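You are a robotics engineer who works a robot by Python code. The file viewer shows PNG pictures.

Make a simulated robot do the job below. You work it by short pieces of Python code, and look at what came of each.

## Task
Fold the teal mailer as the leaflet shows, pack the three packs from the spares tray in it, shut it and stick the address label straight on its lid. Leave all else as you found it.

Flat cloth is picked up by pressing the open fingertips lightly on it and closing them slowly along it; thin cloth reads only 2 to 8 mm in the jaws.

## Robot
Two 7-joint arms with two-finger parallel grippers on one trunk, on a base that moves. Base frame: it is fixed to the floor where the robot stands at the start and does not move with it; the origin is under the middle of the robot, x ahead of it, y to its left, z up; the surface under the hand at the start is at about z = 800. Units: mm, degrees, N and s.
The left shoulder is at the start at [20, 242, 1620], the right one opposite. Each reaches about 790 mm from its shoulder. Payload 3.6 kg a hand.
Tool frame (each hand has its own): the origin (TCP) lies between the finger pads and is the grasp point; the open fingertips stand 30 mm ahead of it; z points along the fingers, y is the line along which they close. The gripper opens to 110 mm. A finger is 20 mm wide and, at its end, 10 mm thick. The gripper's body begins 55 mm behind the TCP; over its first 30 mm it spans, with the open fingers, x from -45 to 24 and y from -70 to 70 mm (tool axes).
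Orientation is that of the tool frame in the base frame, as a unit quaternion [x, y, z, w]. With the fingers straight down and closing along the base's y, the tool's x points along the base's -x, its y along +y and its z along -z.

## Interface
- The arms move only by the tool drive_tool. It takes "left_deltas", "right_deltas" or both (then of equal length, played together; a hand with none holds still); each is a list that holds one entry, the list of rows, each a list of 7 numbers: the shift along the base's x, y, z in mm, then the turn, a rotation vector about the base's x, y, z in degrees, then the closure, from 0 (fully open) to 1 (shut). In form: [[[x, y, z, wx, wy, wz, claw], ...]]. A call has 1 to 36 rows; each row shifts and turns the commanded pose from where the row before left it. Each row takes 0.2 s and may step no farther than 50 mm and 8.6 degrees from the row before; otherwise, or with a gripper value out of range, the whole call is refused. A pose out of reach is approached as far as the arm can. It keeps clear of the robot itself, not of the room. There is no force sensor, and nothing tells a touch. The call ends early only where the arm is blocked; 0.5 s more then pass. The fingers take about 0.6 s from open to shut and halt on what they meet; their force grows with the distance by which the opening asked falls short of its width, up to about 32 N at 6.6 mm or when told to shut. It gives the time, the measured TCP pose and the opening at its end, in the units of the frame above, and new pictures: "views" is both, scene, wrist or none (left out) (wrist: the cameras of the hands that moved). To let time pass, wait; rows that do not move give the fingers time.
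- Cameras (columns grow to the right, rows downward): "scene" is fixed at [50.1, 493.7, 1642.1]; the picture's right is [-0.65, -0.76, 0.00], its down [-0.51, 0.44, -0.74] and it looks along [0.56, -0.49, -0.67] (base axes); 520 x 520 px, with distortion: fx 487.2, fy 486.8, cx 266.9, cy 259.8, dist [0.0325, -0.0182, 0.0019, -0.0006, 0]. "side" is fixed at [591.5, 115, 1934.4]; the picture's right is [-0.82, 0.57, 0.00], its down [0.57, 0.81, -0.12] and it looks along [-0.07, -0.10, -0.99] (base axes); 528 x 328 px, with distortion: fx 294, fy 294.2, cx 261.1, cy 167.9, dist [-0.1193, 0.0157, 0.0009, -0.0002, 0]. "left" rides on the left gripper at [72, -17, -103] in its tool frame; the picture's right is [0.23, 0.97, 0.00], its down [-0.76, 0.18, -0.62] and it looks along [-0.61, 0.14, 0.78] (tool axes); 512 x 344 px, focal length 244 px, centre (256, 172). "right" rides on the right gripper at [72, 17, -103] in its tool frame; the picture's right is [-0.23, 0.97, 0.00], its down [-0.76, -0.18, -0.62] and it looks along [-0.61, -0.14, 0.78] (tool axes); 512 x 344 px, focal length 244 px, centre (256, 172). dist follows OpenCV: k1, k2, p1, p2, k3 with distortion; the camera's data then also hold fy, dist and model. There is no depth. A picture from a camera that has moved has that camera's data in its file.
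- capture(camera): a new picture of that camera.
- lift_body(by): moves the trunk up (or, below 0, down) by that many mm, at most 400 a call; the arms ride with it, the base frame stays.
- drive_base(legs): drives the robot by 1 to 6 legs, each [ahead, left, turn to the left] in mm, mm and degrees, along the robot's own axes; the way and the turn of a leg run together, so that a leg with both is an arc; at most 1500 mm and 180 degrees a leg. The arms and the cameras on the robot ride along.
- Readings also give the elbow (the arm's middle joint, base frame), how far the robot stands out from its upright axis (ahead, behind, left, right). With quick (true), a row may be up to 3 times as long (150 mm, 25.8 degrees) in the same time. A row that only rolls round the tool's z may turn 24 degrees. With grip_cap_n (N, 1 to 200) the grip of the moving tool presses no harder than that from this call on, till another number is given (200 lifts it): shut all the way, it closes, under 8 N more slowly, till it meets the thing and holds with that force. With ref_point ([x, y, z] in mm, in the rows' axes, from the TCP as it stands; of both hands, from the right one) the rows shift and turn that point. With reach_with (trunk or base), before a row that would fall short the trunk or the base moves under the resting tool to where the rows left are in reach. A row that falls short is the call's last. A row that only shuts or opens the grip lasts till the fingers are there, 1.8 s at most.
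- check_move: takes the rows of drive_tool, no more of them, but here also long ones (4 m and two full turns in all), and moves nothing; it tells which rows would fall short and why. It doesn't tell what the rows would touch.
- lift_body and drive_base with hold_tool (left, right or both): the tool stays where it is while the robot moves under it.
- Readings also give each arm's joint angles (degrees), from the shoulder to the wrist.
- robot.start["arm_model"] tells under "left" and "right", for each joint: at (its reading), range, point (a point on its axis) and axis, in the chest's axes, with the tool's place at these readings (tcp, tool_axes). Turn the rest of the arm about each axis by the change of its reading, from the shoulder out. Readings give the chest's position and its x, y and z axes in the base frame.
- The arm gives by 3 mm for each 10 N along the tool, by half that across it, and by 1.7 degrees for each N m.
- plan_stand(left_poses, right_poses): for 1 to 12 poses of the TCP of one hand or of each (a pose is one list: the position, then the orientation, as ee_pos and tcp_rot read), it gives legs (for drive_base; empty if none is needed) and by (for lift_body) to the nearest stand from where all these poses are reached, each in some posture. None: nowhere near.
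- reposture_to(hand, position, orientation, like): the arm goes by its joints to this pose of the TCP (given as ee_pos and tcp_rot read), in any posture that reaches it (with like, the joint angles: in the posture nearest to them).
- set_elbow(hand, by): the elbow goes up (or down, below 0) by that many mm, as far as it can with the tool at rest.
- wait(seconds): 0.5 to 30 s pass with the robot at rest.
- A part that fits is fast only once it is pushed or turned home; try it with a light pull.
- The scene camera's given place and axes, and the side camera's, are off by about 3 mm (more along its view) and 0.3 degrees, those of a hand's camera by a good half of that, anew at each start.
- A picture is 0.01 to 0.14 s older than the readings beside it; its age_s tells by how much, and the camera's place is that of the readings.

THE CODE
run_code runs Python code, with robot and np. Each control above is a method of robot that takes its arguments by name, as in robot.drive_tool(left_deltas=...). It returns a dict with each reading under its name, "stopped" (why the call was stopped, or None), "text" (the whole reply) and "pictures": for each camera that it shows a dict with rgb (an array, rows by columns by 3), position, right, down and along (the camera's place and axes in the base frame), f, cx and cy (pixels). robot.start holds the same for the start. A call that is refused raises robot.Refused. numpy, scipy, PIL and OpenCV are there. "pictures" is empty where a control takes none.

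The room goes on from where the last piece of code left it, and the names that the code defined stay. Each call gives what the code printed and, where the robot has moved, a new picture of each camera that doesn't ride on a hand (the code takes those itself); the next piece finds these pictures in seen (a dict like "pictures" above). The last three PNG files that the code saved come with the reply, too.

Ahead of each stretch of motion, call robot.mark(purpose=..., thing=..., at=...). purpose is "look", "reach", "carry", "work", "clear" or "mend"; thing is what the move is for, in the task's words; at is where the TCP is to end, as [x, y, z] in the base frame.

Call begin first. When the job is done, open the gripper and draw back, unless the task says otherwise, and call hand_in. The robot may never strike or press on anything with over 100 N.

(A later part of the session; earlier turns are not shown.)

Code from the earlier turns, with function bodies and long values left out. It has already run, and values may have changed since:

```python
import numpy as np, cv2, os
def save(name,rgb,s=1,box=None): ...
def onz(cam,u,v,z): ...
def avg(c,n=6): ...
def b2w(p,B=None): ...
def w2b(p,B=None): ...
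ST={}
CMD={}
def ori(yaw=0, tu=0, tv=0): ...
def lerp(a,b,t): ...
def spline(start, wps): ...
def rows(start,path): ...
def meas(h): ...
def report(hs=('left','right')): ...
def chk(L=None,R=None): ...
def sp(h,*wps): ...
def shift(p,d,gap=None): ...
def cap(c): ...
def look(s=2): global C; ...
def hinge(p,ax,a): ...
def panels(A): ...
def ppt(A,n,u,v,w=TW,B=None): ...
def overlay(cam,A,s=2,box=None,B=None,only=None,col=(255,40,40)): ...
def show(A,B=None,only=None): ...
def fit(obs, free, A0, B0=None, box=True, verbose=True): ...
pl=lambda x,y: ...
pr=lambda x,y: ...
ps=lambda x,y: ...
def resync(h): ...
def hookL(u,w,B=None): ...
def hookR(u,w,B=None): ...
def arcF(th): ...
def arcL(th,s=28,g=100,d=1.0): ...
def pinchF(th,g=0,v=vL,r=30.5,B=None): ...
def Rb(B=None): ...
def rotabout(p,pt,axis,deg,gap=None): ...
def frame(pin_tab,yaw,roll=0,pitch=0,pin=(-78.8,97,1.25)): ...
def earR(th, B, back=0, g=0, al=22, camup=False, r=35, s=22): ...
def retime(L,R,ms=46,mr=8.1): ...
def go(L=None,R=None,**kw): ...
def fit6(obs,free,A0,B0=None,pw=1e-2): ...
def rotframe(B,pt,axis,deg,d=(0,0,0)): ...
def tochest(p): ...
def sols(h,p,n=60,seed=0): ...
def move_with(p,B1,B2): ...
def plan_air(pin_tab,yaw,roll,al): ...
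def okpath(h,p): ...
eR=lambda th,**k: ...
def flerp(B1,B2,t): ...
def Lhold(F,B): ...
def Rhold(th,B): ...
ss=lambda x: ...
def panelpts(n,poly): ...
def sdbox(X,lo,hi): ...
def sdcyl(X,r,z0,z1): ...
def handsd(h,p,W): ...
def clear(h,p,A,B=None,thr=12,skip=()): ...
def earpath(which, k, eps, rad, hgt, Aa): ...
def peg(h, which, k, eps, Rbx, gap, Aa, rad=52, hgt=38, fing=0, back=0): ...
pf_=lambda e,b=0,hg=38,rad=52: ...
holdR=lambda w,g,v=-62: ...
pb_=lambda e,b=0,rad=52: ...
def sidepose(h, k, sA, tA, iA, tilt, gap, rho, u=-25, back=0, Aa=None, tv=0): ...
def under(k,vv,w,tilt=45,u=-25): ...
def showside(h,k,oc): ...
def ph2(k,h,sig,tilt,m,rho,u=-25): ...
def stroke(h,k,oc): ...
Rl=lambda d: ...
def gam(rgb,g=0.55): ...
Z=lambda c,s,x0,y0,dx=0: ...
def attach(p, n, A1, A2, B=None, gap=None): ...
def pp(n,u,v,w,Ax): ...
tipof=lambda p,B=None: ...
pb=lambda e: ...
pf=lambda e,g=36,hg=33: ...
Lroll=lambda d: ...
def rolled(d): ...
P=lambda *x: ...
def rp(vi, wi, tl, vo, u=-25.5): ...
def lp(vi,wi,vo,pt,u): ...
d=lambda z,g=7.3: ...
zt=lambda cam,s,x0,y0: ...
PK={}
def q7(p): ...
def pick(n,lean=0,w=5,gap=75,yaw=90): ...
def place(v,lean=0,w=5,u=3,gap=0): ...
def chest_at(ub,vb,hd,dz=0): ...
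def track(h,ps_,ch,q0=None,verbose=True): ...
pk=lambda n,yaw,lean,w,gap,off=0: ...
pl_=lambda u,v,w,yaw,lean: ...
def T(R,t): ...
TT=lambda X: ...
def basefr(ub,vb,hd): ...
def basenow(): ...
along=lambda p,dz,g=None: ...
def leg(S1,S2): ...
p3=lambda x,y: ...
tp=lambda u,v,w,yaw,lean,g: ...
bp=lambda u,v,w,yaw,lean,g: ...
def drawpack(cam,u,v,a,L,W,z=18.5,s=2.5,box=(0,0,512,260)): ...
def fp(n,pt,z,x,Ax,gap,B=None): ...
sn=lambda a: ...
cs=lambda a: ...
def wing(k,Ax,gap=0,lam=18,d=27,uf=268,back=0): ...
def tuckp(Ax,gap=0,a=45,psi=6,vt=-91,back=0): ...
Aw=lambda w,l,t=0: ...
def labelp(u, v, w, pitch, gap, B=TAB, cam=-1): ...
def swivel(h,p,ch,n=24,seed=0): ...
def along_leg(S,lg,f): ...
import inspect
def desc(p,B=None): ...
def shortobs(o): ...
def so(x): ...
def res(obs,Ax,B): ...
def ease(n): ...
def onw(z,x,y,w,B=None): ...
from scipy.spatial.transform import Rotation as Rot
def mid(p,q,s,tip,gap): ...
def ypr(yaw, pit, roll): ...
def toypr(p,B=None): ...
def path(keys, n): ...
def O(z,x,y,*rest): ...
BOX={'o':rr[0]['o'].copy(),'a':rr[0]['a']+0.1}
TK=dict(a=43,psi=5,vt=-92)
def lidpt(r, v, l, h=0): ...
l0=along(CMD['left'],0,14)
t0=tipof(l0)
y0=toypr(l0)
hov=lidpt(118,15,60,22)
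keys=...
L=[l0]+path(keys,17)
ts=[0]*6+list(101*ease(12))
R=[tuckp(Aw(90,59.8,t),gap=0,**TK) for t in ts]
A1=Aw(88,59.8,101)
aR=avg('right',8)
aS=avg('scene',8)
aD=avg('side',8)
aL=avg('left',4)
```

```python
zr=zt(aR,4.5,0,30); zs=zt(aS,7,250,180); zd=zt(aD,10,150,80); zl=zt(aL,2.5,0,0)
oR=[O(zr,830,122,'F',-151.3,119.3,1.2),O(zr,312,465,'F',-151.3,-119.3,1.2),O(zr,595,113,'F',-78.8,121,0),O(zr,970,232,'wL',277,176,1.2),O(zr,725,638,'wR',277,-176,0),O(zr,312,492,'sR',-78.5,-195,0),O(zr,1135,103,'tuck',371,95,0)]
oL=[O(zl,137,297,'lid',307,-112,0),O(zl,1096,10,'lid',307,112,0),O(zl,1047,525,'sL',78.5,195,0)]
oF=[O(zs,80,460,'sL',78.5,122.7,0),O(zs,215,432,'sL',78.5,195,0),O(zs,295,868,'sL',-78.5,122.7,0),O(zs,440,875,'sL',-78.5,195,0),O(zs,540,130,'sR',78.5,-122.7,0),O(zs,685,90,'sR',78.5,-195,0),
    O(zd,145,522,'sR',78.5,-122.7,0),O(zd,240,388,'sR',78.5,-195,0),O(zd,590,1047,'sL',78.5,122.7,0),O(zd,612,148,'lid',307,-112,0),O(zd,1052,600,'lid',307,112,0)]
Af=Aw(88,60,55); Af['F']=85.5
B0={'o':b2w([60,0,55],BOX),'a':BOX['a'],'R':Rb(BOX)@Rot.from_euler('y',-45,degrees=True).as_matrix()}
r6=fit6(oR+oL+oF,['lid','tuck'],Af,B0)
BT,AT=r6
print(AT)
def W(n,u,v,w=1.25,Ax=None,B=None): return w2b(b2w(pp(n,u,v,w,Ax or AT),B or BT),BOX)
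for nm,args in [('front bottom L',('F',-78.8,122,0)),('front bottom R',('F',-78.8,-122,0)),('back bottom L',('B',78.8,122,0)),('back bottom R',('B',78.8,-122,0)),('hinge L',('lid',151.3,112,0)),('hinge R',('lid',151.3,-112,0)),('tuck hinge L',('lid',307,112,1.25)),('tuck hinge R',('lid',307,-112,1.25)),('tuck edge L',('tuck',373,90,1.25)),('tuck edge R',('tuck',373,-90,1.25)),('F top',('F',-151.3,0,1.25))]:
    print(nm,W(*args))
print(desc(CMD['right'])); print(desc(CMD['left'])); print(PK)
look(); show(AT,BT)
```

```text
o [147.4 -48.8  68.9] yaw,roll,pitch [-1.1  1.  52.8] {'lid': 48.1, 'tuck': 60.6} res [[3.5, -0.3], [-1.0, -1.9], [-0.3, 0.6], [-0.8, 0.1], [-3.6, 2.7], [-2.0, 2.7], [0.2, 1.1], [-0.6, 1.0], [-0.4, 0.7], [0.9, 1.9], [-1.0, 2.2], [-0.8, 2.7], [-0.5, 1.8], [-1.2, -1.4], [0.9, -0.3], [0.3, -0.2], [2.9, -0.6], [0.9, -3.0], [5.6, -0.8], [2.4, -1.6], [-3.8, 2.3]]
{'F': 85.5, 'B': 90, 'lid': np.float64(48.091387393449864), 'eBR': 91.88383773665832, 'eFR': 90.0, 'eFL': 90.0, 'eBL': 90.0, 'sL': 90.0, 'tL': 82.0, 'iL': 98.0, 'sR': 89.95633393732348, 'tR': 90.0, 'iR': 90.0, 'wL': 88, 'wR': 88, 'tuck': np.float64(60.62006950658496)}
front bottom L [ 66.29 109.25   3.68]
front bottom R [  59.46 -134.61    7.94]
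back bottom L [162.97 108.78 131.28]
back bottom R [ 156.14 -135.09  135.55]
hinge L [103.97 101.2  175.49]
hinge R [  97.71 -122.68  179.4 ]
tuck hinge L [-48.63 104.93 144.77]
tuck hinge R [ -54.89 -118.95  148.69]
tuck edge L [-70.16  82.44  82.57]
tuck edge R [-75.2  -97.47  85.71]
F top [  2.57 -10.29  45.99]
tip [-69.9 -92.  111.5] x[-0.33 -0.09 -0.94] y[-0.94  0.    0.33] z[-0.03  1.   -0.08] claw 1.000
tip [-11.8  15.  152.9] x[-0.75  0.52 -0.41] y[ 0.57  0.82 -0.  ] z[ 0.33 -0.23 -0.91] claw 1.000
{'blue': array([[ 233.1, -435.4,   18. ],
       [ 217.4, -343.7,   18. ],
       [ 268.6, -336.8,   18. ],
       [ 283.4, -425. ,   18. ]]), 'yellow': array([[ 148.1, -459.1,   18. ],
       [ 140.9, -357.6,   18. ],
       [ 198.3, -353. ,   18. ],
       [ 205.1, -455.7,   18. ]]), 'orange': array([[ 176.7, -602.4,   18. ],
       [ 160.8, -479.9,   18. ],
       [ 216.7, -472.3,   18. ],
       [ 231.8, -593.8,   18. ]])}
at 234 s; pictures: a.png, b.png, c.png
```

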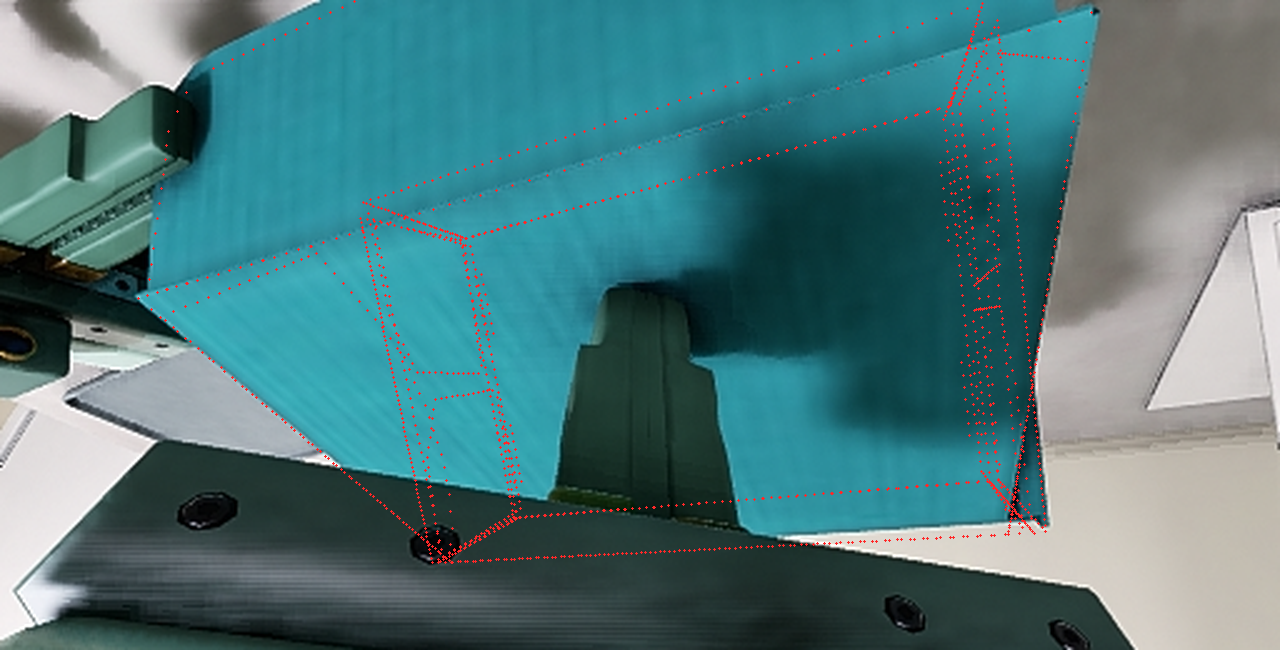

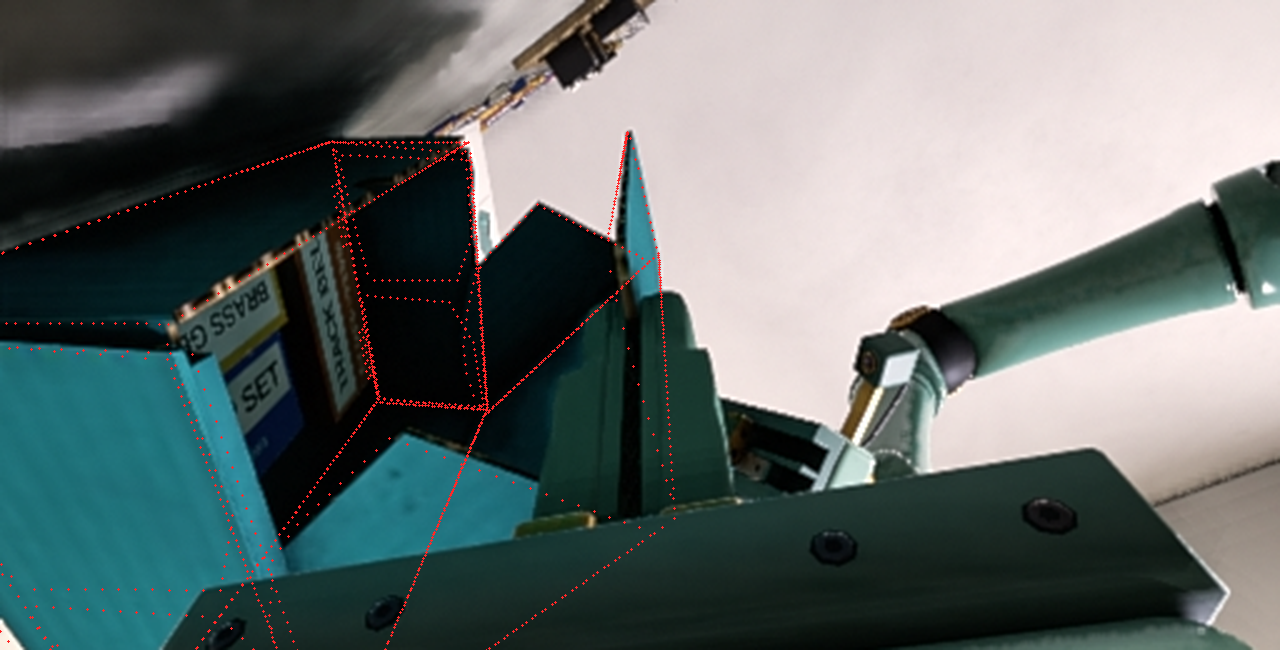

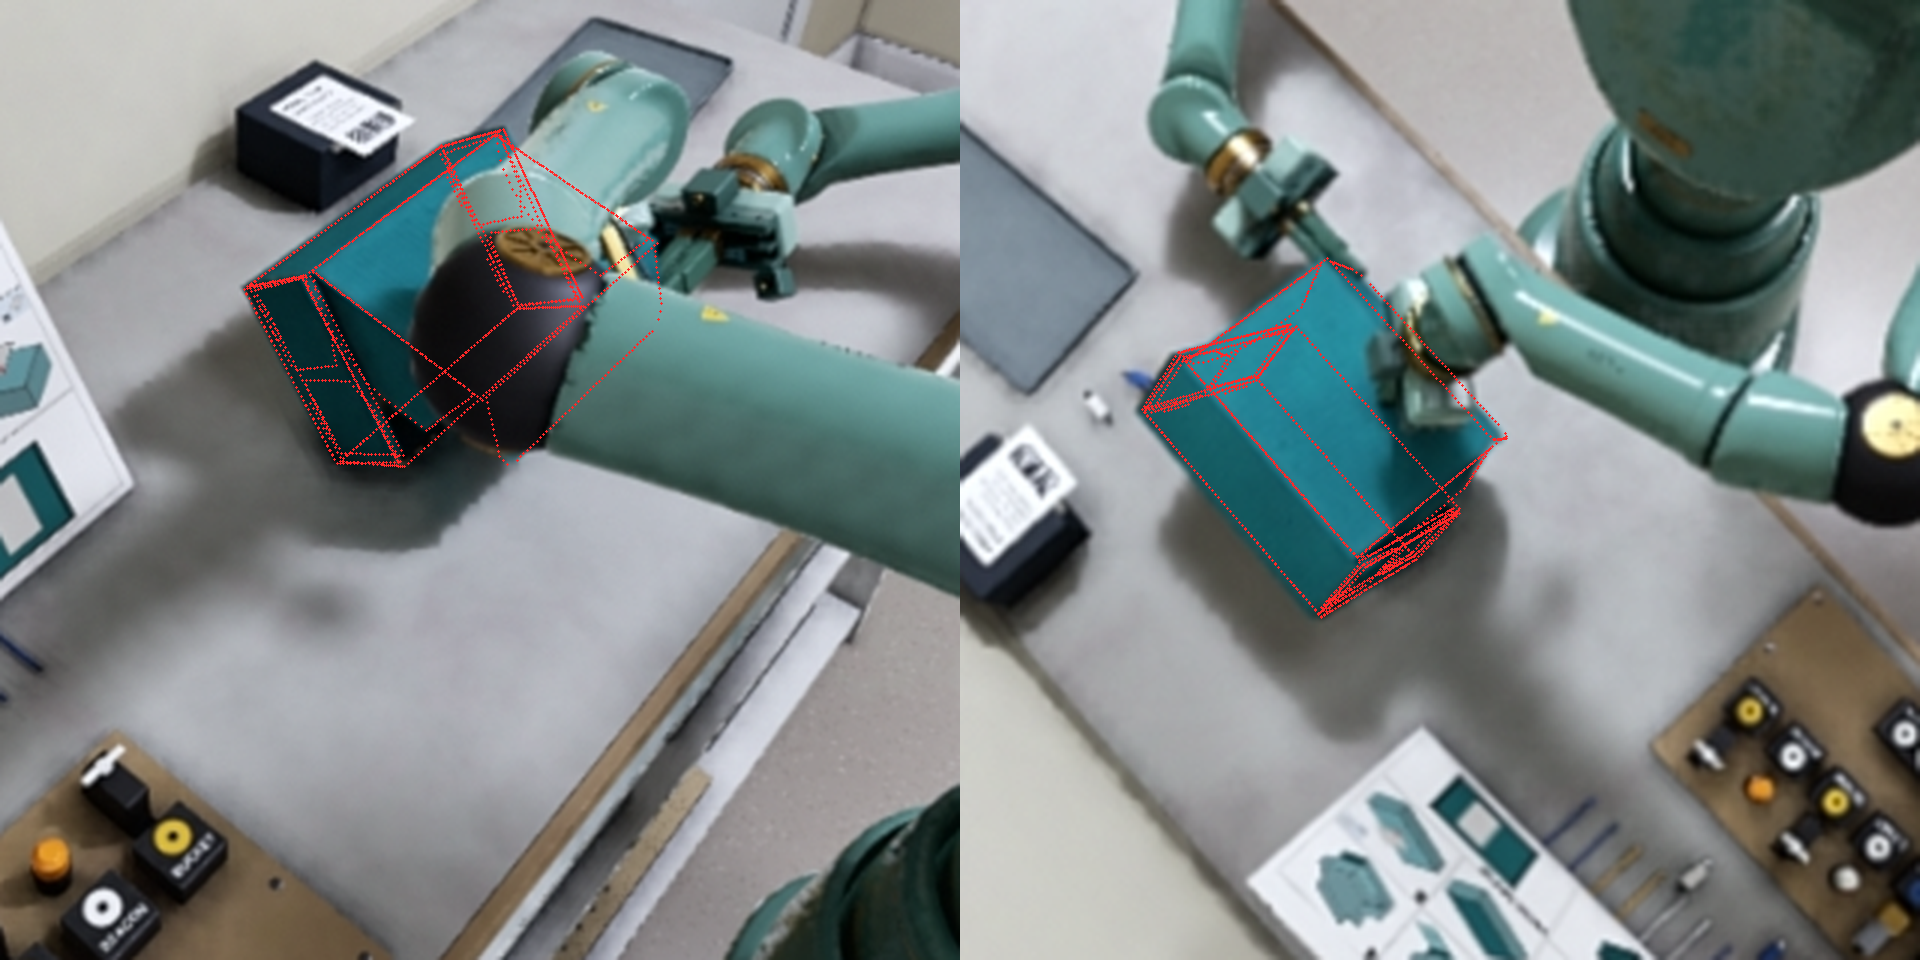

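```python
r6r=fit6(oR,['lid','tuck'],AT,BT)
BTr,ATr=r6r
def onplane(z,x,y,wb,B):
    o=z(x,y); cam=o[0]; px=np.ravel(o[1:])
    p1=onz(cam,px[0],px[1],800.0); c=np.array(cam['position'],float)
    a=w2b(c,B); d=w2b(p1,B)-a
    return a+d*(wb-a[2])/d[2]
for nm,xy in [('orange back near',(607,628)),('orange back far',(677,540)),('orange far edge',(625,262)),('orange near edge',(535,322)),('yellow back far',(520,440)),('yellow far edge',(500,348)),('yellow back edge',(405,538)),('blue front far',(505,465)),('blue back far',(550,628)),('blue back edge',(472,720))]:
    print(nm,onplane(zr,*xy,18.5,BTr),onplane(zr,*xy,18.5,BT))
```

```text
o [151.6 -40.2  69.9] yaw,roll,pitch [-0.8  1.4 54.2] {'lid': 46.6, 'tuck': 60.4} res [[0.9, -1.2], [0.7, -3.0], [-1.0, 1.5], [-0.1, -1.1], [-0.7, 0.4], [-0.1, 1.4], [0.2, 1.0]]
orange back near [39.8  27.89 18.5 ] [40.46 34.03 18.5 ]
orange back far [40.48 82.43 18.5 ] [40.61 87.88 18.5 ]
orange far edge [-48.23  85.82  18.5 ] [-48.39  85.95  18.5 ]
orange near edge [-47.92  31.14  18.5 ] [-47.57  32.77  18.5 ]
yellow back far [-25.25  11.36  18.5 ] [-24.87  14.59  18.5 ]
yellow far edge [-47.28  13.61  18.5 ] [-46.78  15.73  18.5 ]
yellow back edge [-24.62 -37.64  18.5 ] [-23.78 -33.28  18.5 ]
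blue front far [-22.63   2.63  18.5 ] [-22.18   6.18  18.5 ]
blue back far [22.77  1.55 18.5 ] [23.45  7.22 18.5 ]
blue back edge [ 22.93 -37.23  18.5 ] [ 23.99 -30.96  18.5 ]
at 234 s; pictures: none, as the robot has not moved
```

```python
def Bm(B): return B['R'] if 'R' in B else Rb(B)
def carry(p,n,A1,B1,A2,B2,gap=None):
    # pose p rigid on panel n, from state (A1,B1) to (A2,B2)
    def fr(Ax,B):
        o=b2w(pp(n,0,0,0,Ax),B); M=np.c_[[b2w(pp(n,*e,Ax),B)-o for e in np.eye(3)]].T
        return o,M
    o1,M1=fr(A1,B1); o2,M2=fr(A2,B2); D=M2@M1.T
    return [o2+D@(p[0]-o1),D@p[1],p[2] if gap is None else 1-gap/110]
# planar model in the BOX frame
def tilted(P,phi,v0,B=None):
    B=B or BOX
    Rm=Rb(B)@Rot.from_euler('y',-phi,degrees=True).as_matrix()
    return {'o':b2w([P[0],v0,P[1]],B)+Rm@np.array([78.8,0,0]),'a':B['a'],'R':Rm}
B_=tilted((62,0),53,-10)
print(w2b(b2w(pp('lid',151.3,0,0,Aw(88,48,60)),B_),BOX), w2b(b2w(pp('lid',307,0,1.25,Aw(88,48,60)),B_),BOX))
# start state that has the flap hinge where the commanded hand holds it and the edge on the table
from scipy.optimize import least_squares
Th=pp('lid',307,0,1.25,Aw(88,59.8,101)); print('hinge by CMD',Th)
def f(x):
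    B_=tilted((x[0],0),x[1],0); return (w2b(b2w(pp('lid',307,0,1.25,Aw(88,47.5,60)),B_),BOX)-Th)[[0,2]]
s=least_squares(f,[60,52]).x; print(s)
```

```text
[ 97.71 -10.   171.48] [-54.89 -10.   140.54]
hinge by CMD [-55.77   0.   152.07]
[47.8  47.71]
at 234 s; pictures: none, as the robot has not moved
```

```python
Aref=Aw(88,59.8,101); pref=tuckp(Aref,gap=0,**TK)
P0=(49,0)
def st(phi,l,t,P=P0): return Aw(88,l,t),tilted(P,phi,0)
def rp(phi,l,t,P=P0):
    Ax,B=st(phi,l,t,P); return carry(pref,'tuck',Aref,BOX,Ax,B)
S=[(48,47.5,57),(48,47.5,50),(48,47.5,42),(47,47.5,35),(44,47.5,32),(40,48,31),(35,48.5,30),(30,49.5,30),(25,50.5,30),(20,52,30),(15,53.5,30),(10,55,30),(5,56.5,30),(2,57.5,30),(0,58,30)]
R=[rp(*s) for s in S]
Af_,Bf_=st(0,58,30)
hov=w2b(b2w(lidpt(50,0,58,24),Bf_),BOX); print(hov)
t0=tipof(CMD['left']); y0=toypr(CMD['left'])
keys=[(0,t0,y0,0),(2,t0+[0,0,4],y0,0),(4,t0+[8,0,26],y0,0),(6,(30,14,205),(-35,66,0),0),(10,(110,6,185),(-35,64,0),0),(15,hov,(-35,62,0),0)]
L=path(keys,15)
for i,(s,l,r) in enumerate(zip(S,L,R)):
    Ax,B=st(*s)
    print(s,'R',tipof(r),'L',tipof(l),clear('left',l,Ax,B,22),'|',clear('right',r,Ax,B,8,skip=('tuck',)))
chk(L,R)
```

```text
[177.58   0.   121.66]
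(48, 47.5, 57) R [-75.2 -92.  113.4] L [-11.8  15.  154.1] f+/lid:-4 f-/lid:-5 | 
(48, 47.5, 50) R [-79.7 -92.  116.1] L [-11.8  15.  156.9] f+/lid:-3 f-/lid:-2 | 
(48, 47.5, 42) R [-84.4 -92.  119.8] L [ -9.4  15.  165.8] f+/lid:5 f-/lid:5 | 
(47, 47.5, 35) R [-85.9 -92.  126. ] L [ -3.8  15.  178.9] f+/lid:17 f-/lid:17 | 
(44, 47.5, 32) R [-80.4 -92.  134.7] L [ 10.2  14.7 194.9]  | 
(40, 48, 31) R [-70.9 -92.  142.4] L [ 30.  14. 205.]  | 
(35, 48.5, 30) R [-58.3 -92.  151.3] L [ 49.7  12.6 203.2]  | 
(30, 49.5, 30) R [-45.  -92.  156.7] L [ 71.   10.4 198.5]  | 
(25, 50.5, 30) R [-31.5 -92.  160.9] L [ 91.8   8.  192.1]  | 
(20, 52, 30) R [-18.3 -92.  162.4] L [110.   6. 185.]  | 
(15, 53.5, 30) R [ -5.3 -92.  162.7] L [125.8   4.5 176.6]  | 
(10, 55, 30) R [  7.5 -92.  162.1] L [140.7   3.2 165.7]  | 
(5, 56.5, 30) R [ 19.8 -92.  160.4] L [154.5   1.9 152.8]  | 
(2, 57.5, 30) R [ 26.8 -92.  158.6] L [166.8   0.9 138. ] f-/lid:20 | 
(0, 58, 30) R [ 31.6 -92.  157.8] L [177.6   0.  121.7] f+/lid:16 f-/lid:13 | 
left 15 max step 22.2 0.7
right 15 max step 15.4 8.3
every row is in reach
at 234 s; pictures: scene, side
```

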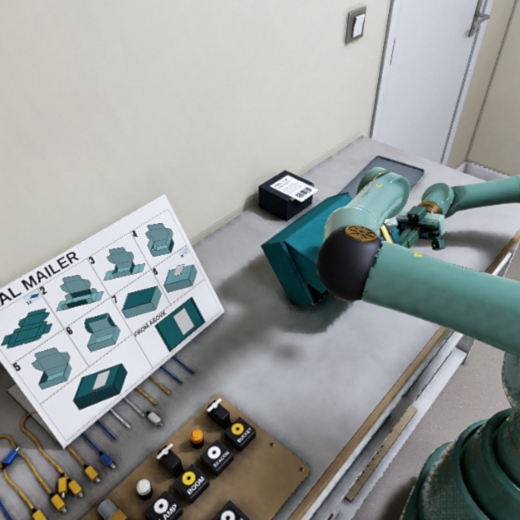

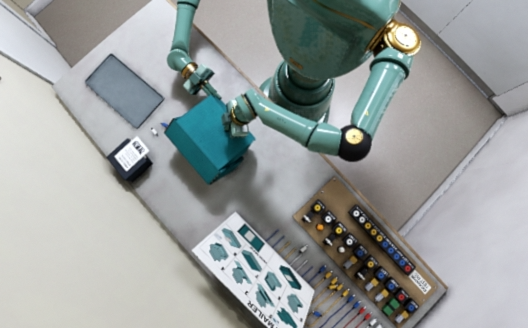

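```python
robot.mark(purpose="mend",thing="set the tilted mailer back flat on the table",at=[float(x) for x in R[-1][0]])
Lall,Rall=L,R
go(L[:8],R[:8])
Ax,B=st(*S[7]); look(); show(Ax,B)
```

```text
left tip [ 68.7   9.  199.4] err [-2.3 -1.5  0.9] rot [0.1 0.1 0.3] gap 0.0 / 0.0 q [102.  10. -99.  78. 105. -71.  48.] elb [-178.  293.  434.]
right tip [-46.2 -93.3 156.1] err [-1.2 -1.3 -0.6] rot [ 0.  -0.1  0.1] gap 1.6 / 0.0 q [ 40.  51. -54.  89. -45.  68. 128.] elb [-261. -462.  242.]
at 237 s; pictures: scene, side, a.png, b.png, c.png
```

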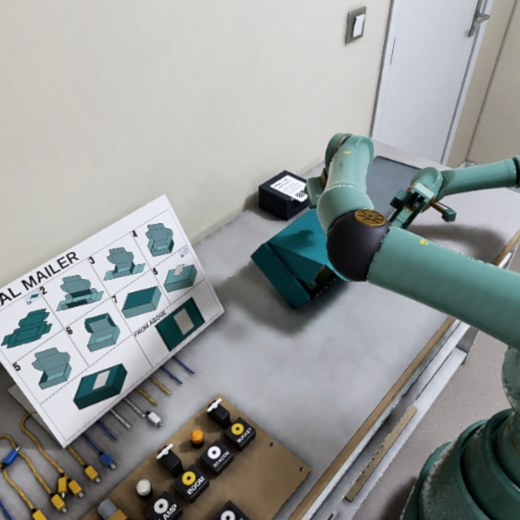

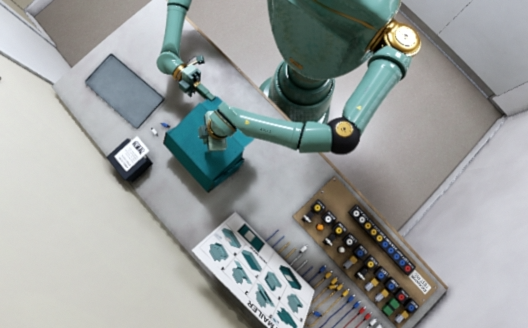

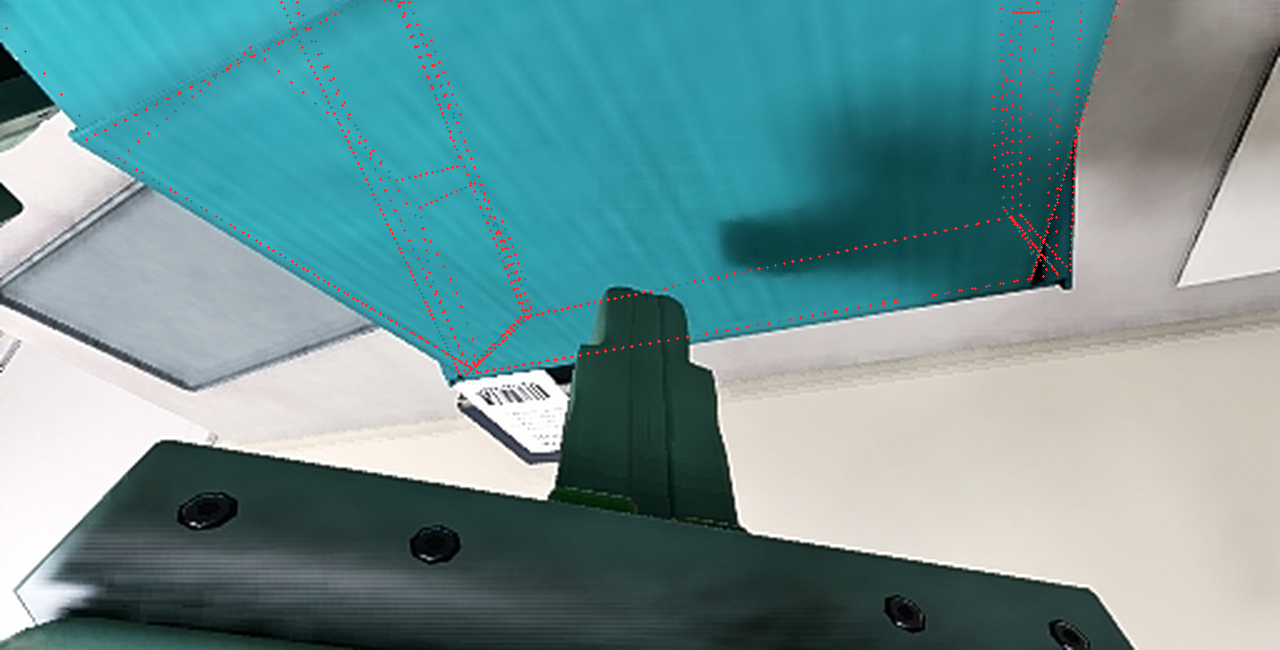

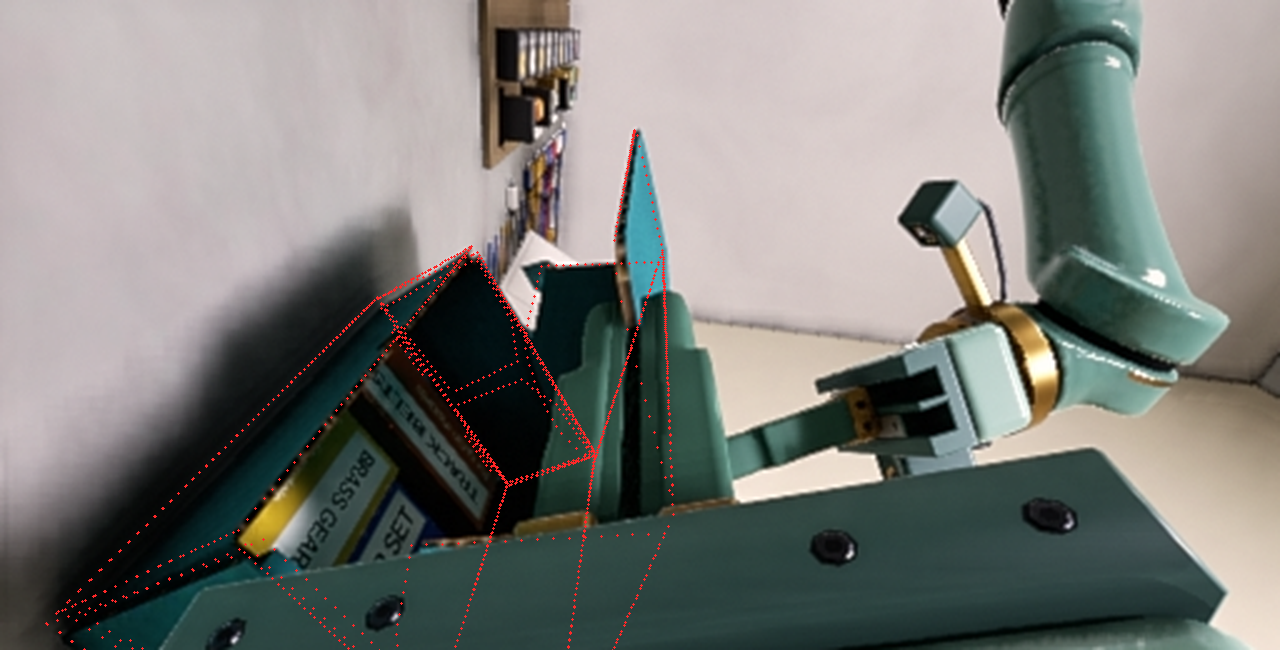

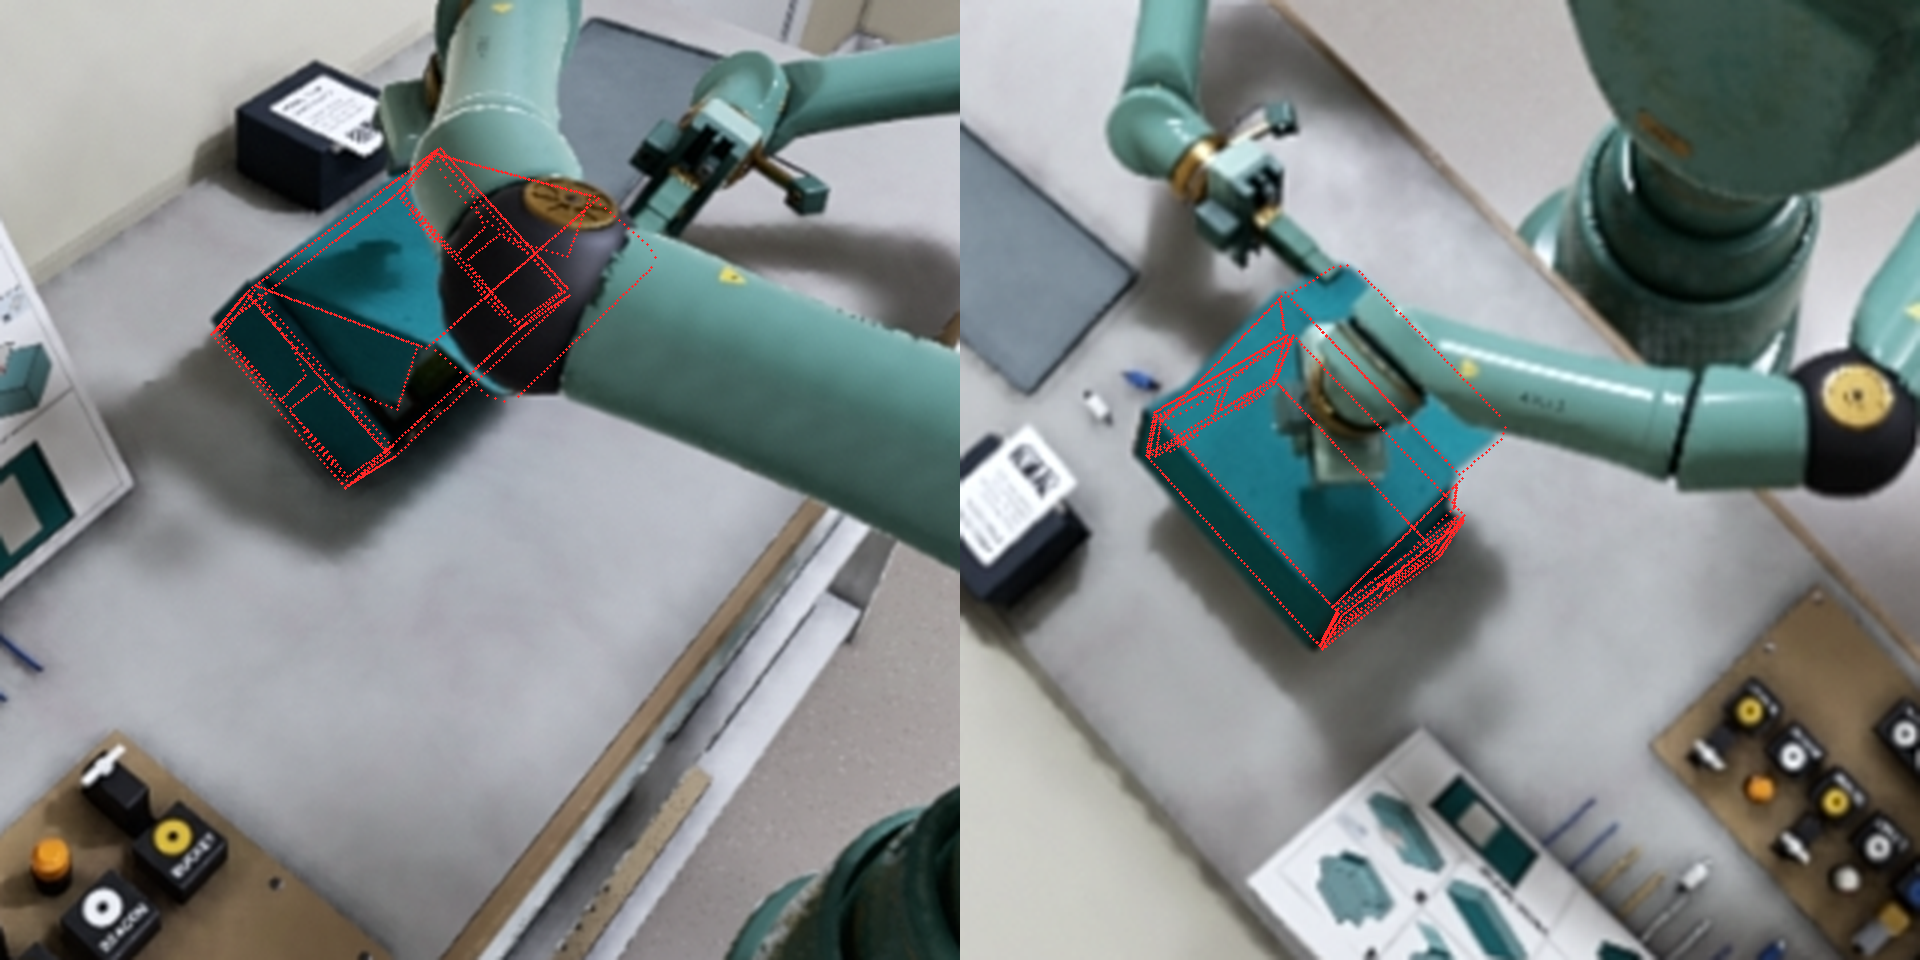

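```python
L=[shift(p,[3*(i+1)/7,0,0]) for i,p in enumerate(Lall[8:])]; R=[shift(p,[3*(i+1)/7,0,0]) for i,p in enumerate(Rall[8:])]
go(L,R)
Ax,B=st(0,58,30,(52,0)); look(); show(Ax,B)
```

```text
left tip [174.7  -0.7 127. ] err [-5.8 -0.9  5.5] rot [0.5 0.3 0.2] gap 0.0 / 0.0 q [ 89. -18. -93.  11. 113. -64.   2.] elb [-182.  137.  361.]
right tip [ 34.7 -92.5 158.2] err [ 0.  -0.5  0.4] rot [ 0.1  0.1 -0.2] gap 1.6 / 0.0 q [ 53.  41. -60.  65. -46.  82. 142.] elb [-206. -408.  247.]
at 239 s; pictures: scene, side, a.png, b.png, c.png
```

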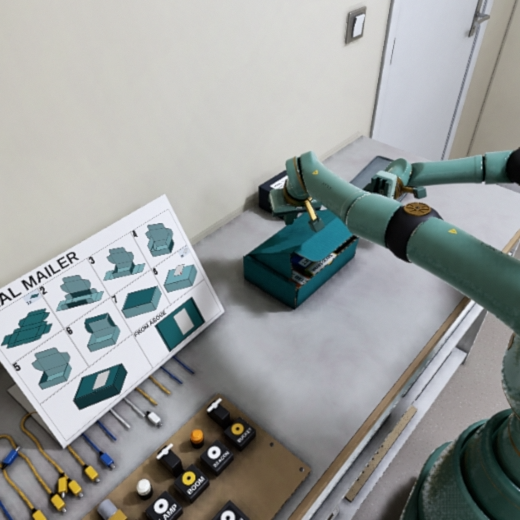

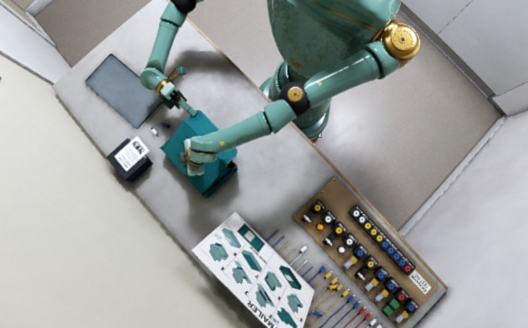

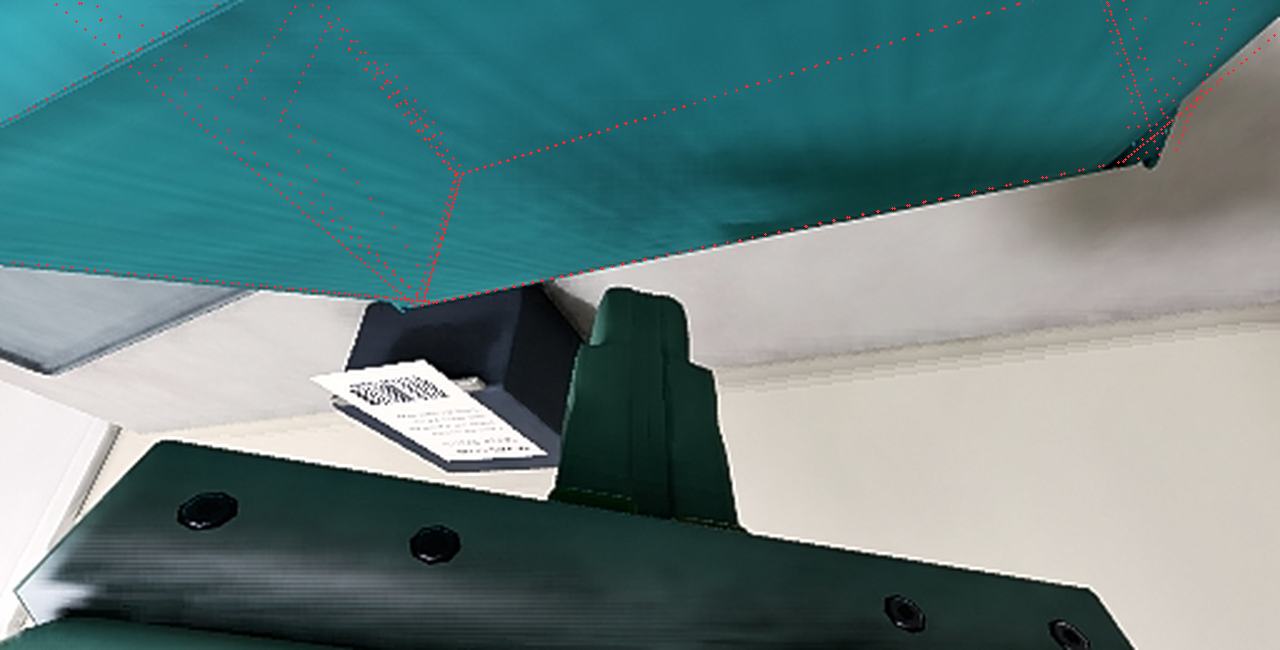

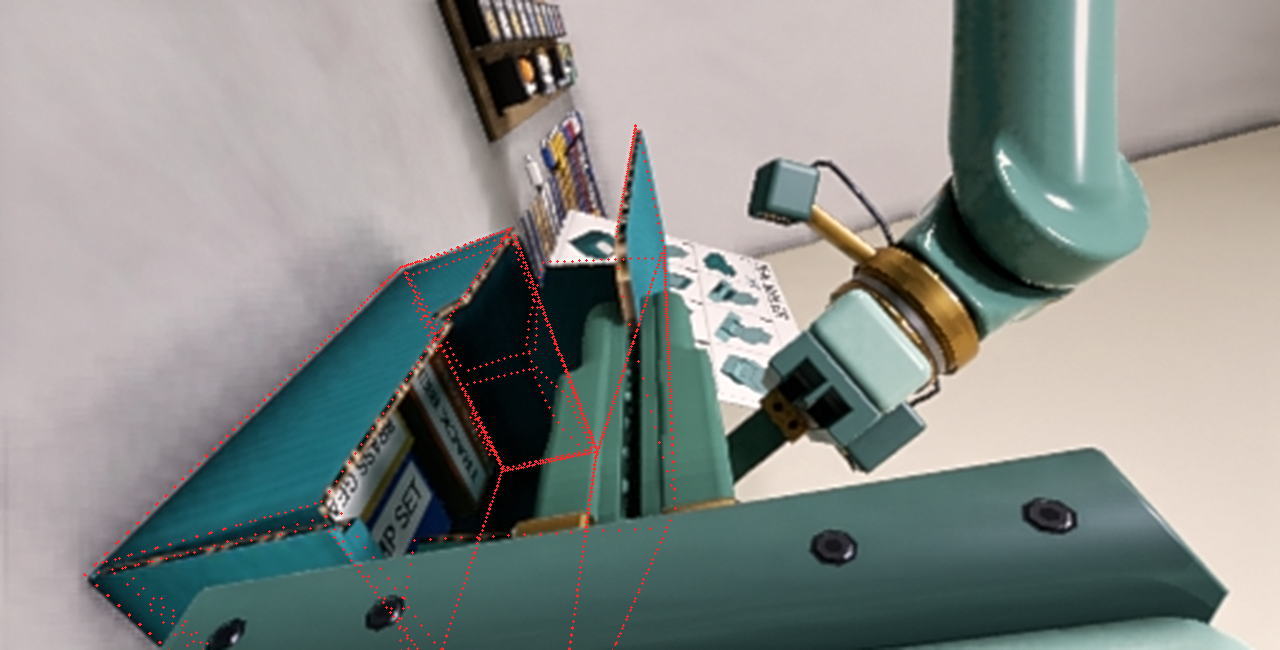

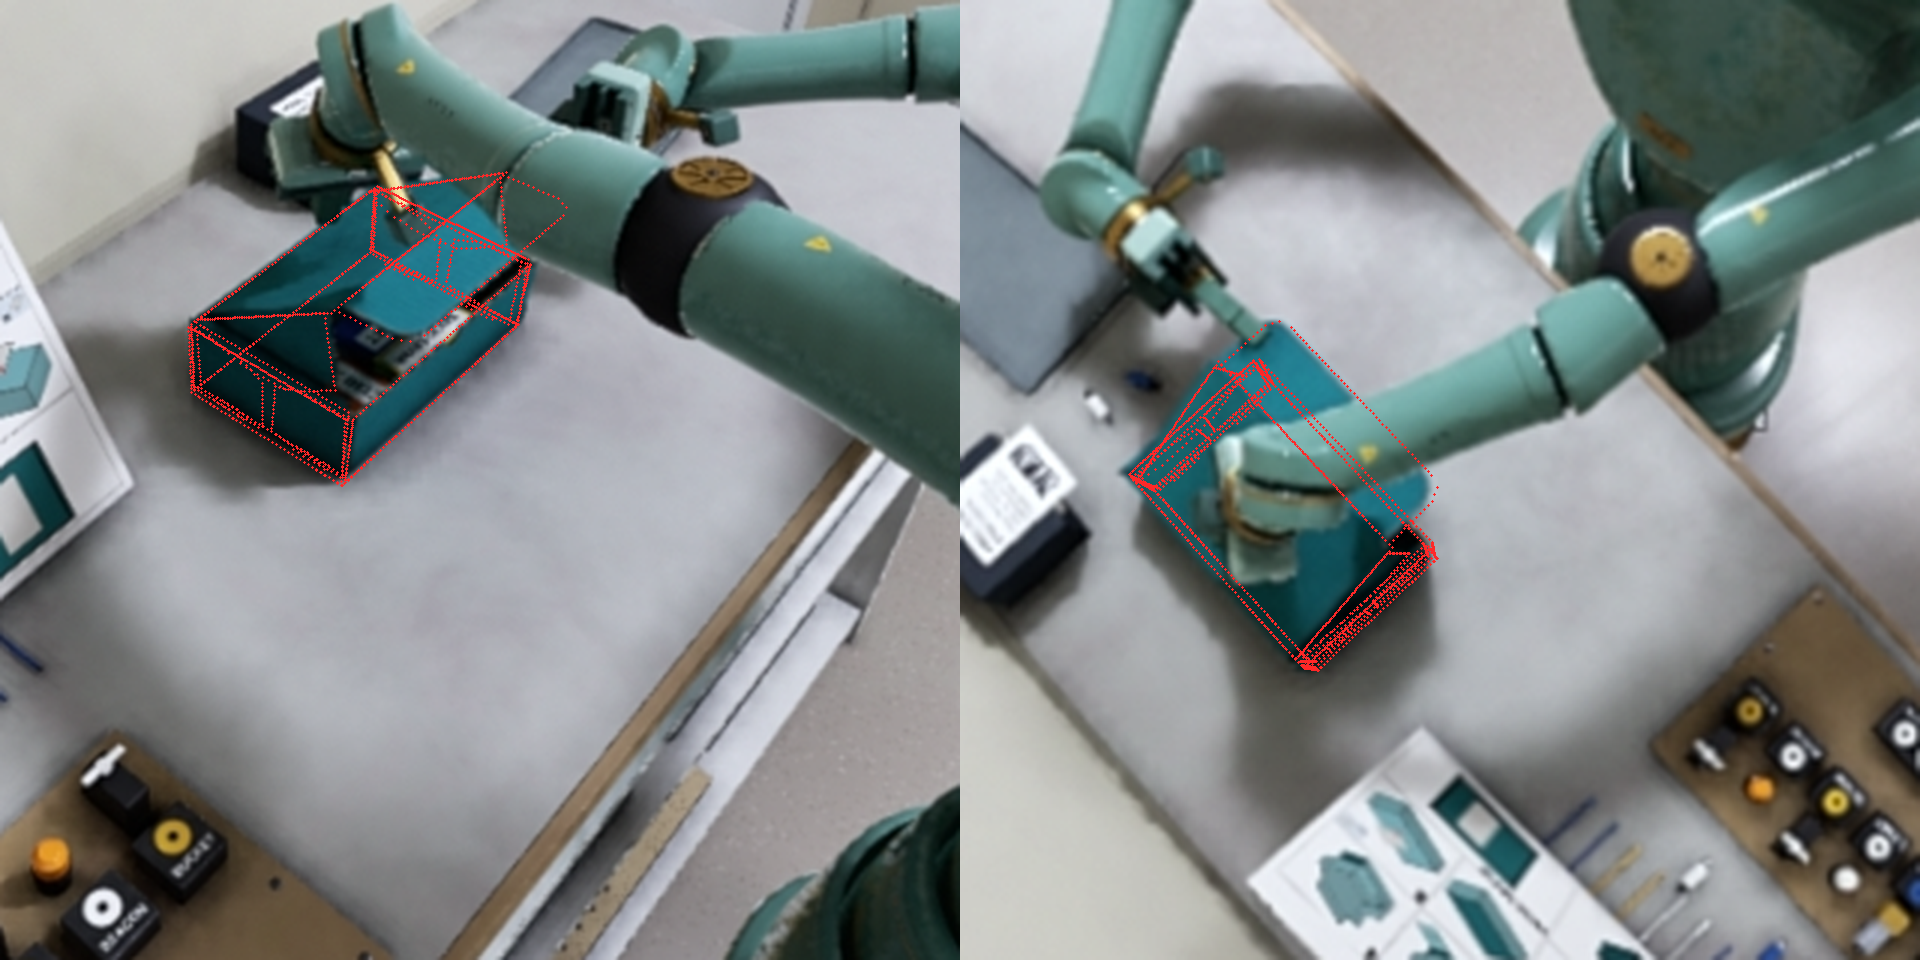

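```python
print(ST['stopped'], desc(CMD['left']))
aR=avg('right',8); aS=avg('scene',8); aD=avg('side',8); aL=avg('left',4)
save('a.png',gam(aR['rgb'],0.55),5,(20,40,280,265)); save('b.png',gam(aS['rgb'],0.55),8,(235,195,370,320)); save('c.png',gam(aL['rgb'],0.6),2.5)
```

```text
None tip [180.6   0.  121.7] x[-0.72  0.51 -0.47] y[ 0.57  0.82 -0.  ] z[ 0.38 -0.27 -0.88] claw 1.000
at 239 s; pictures: a.png, b.png, c.png
```

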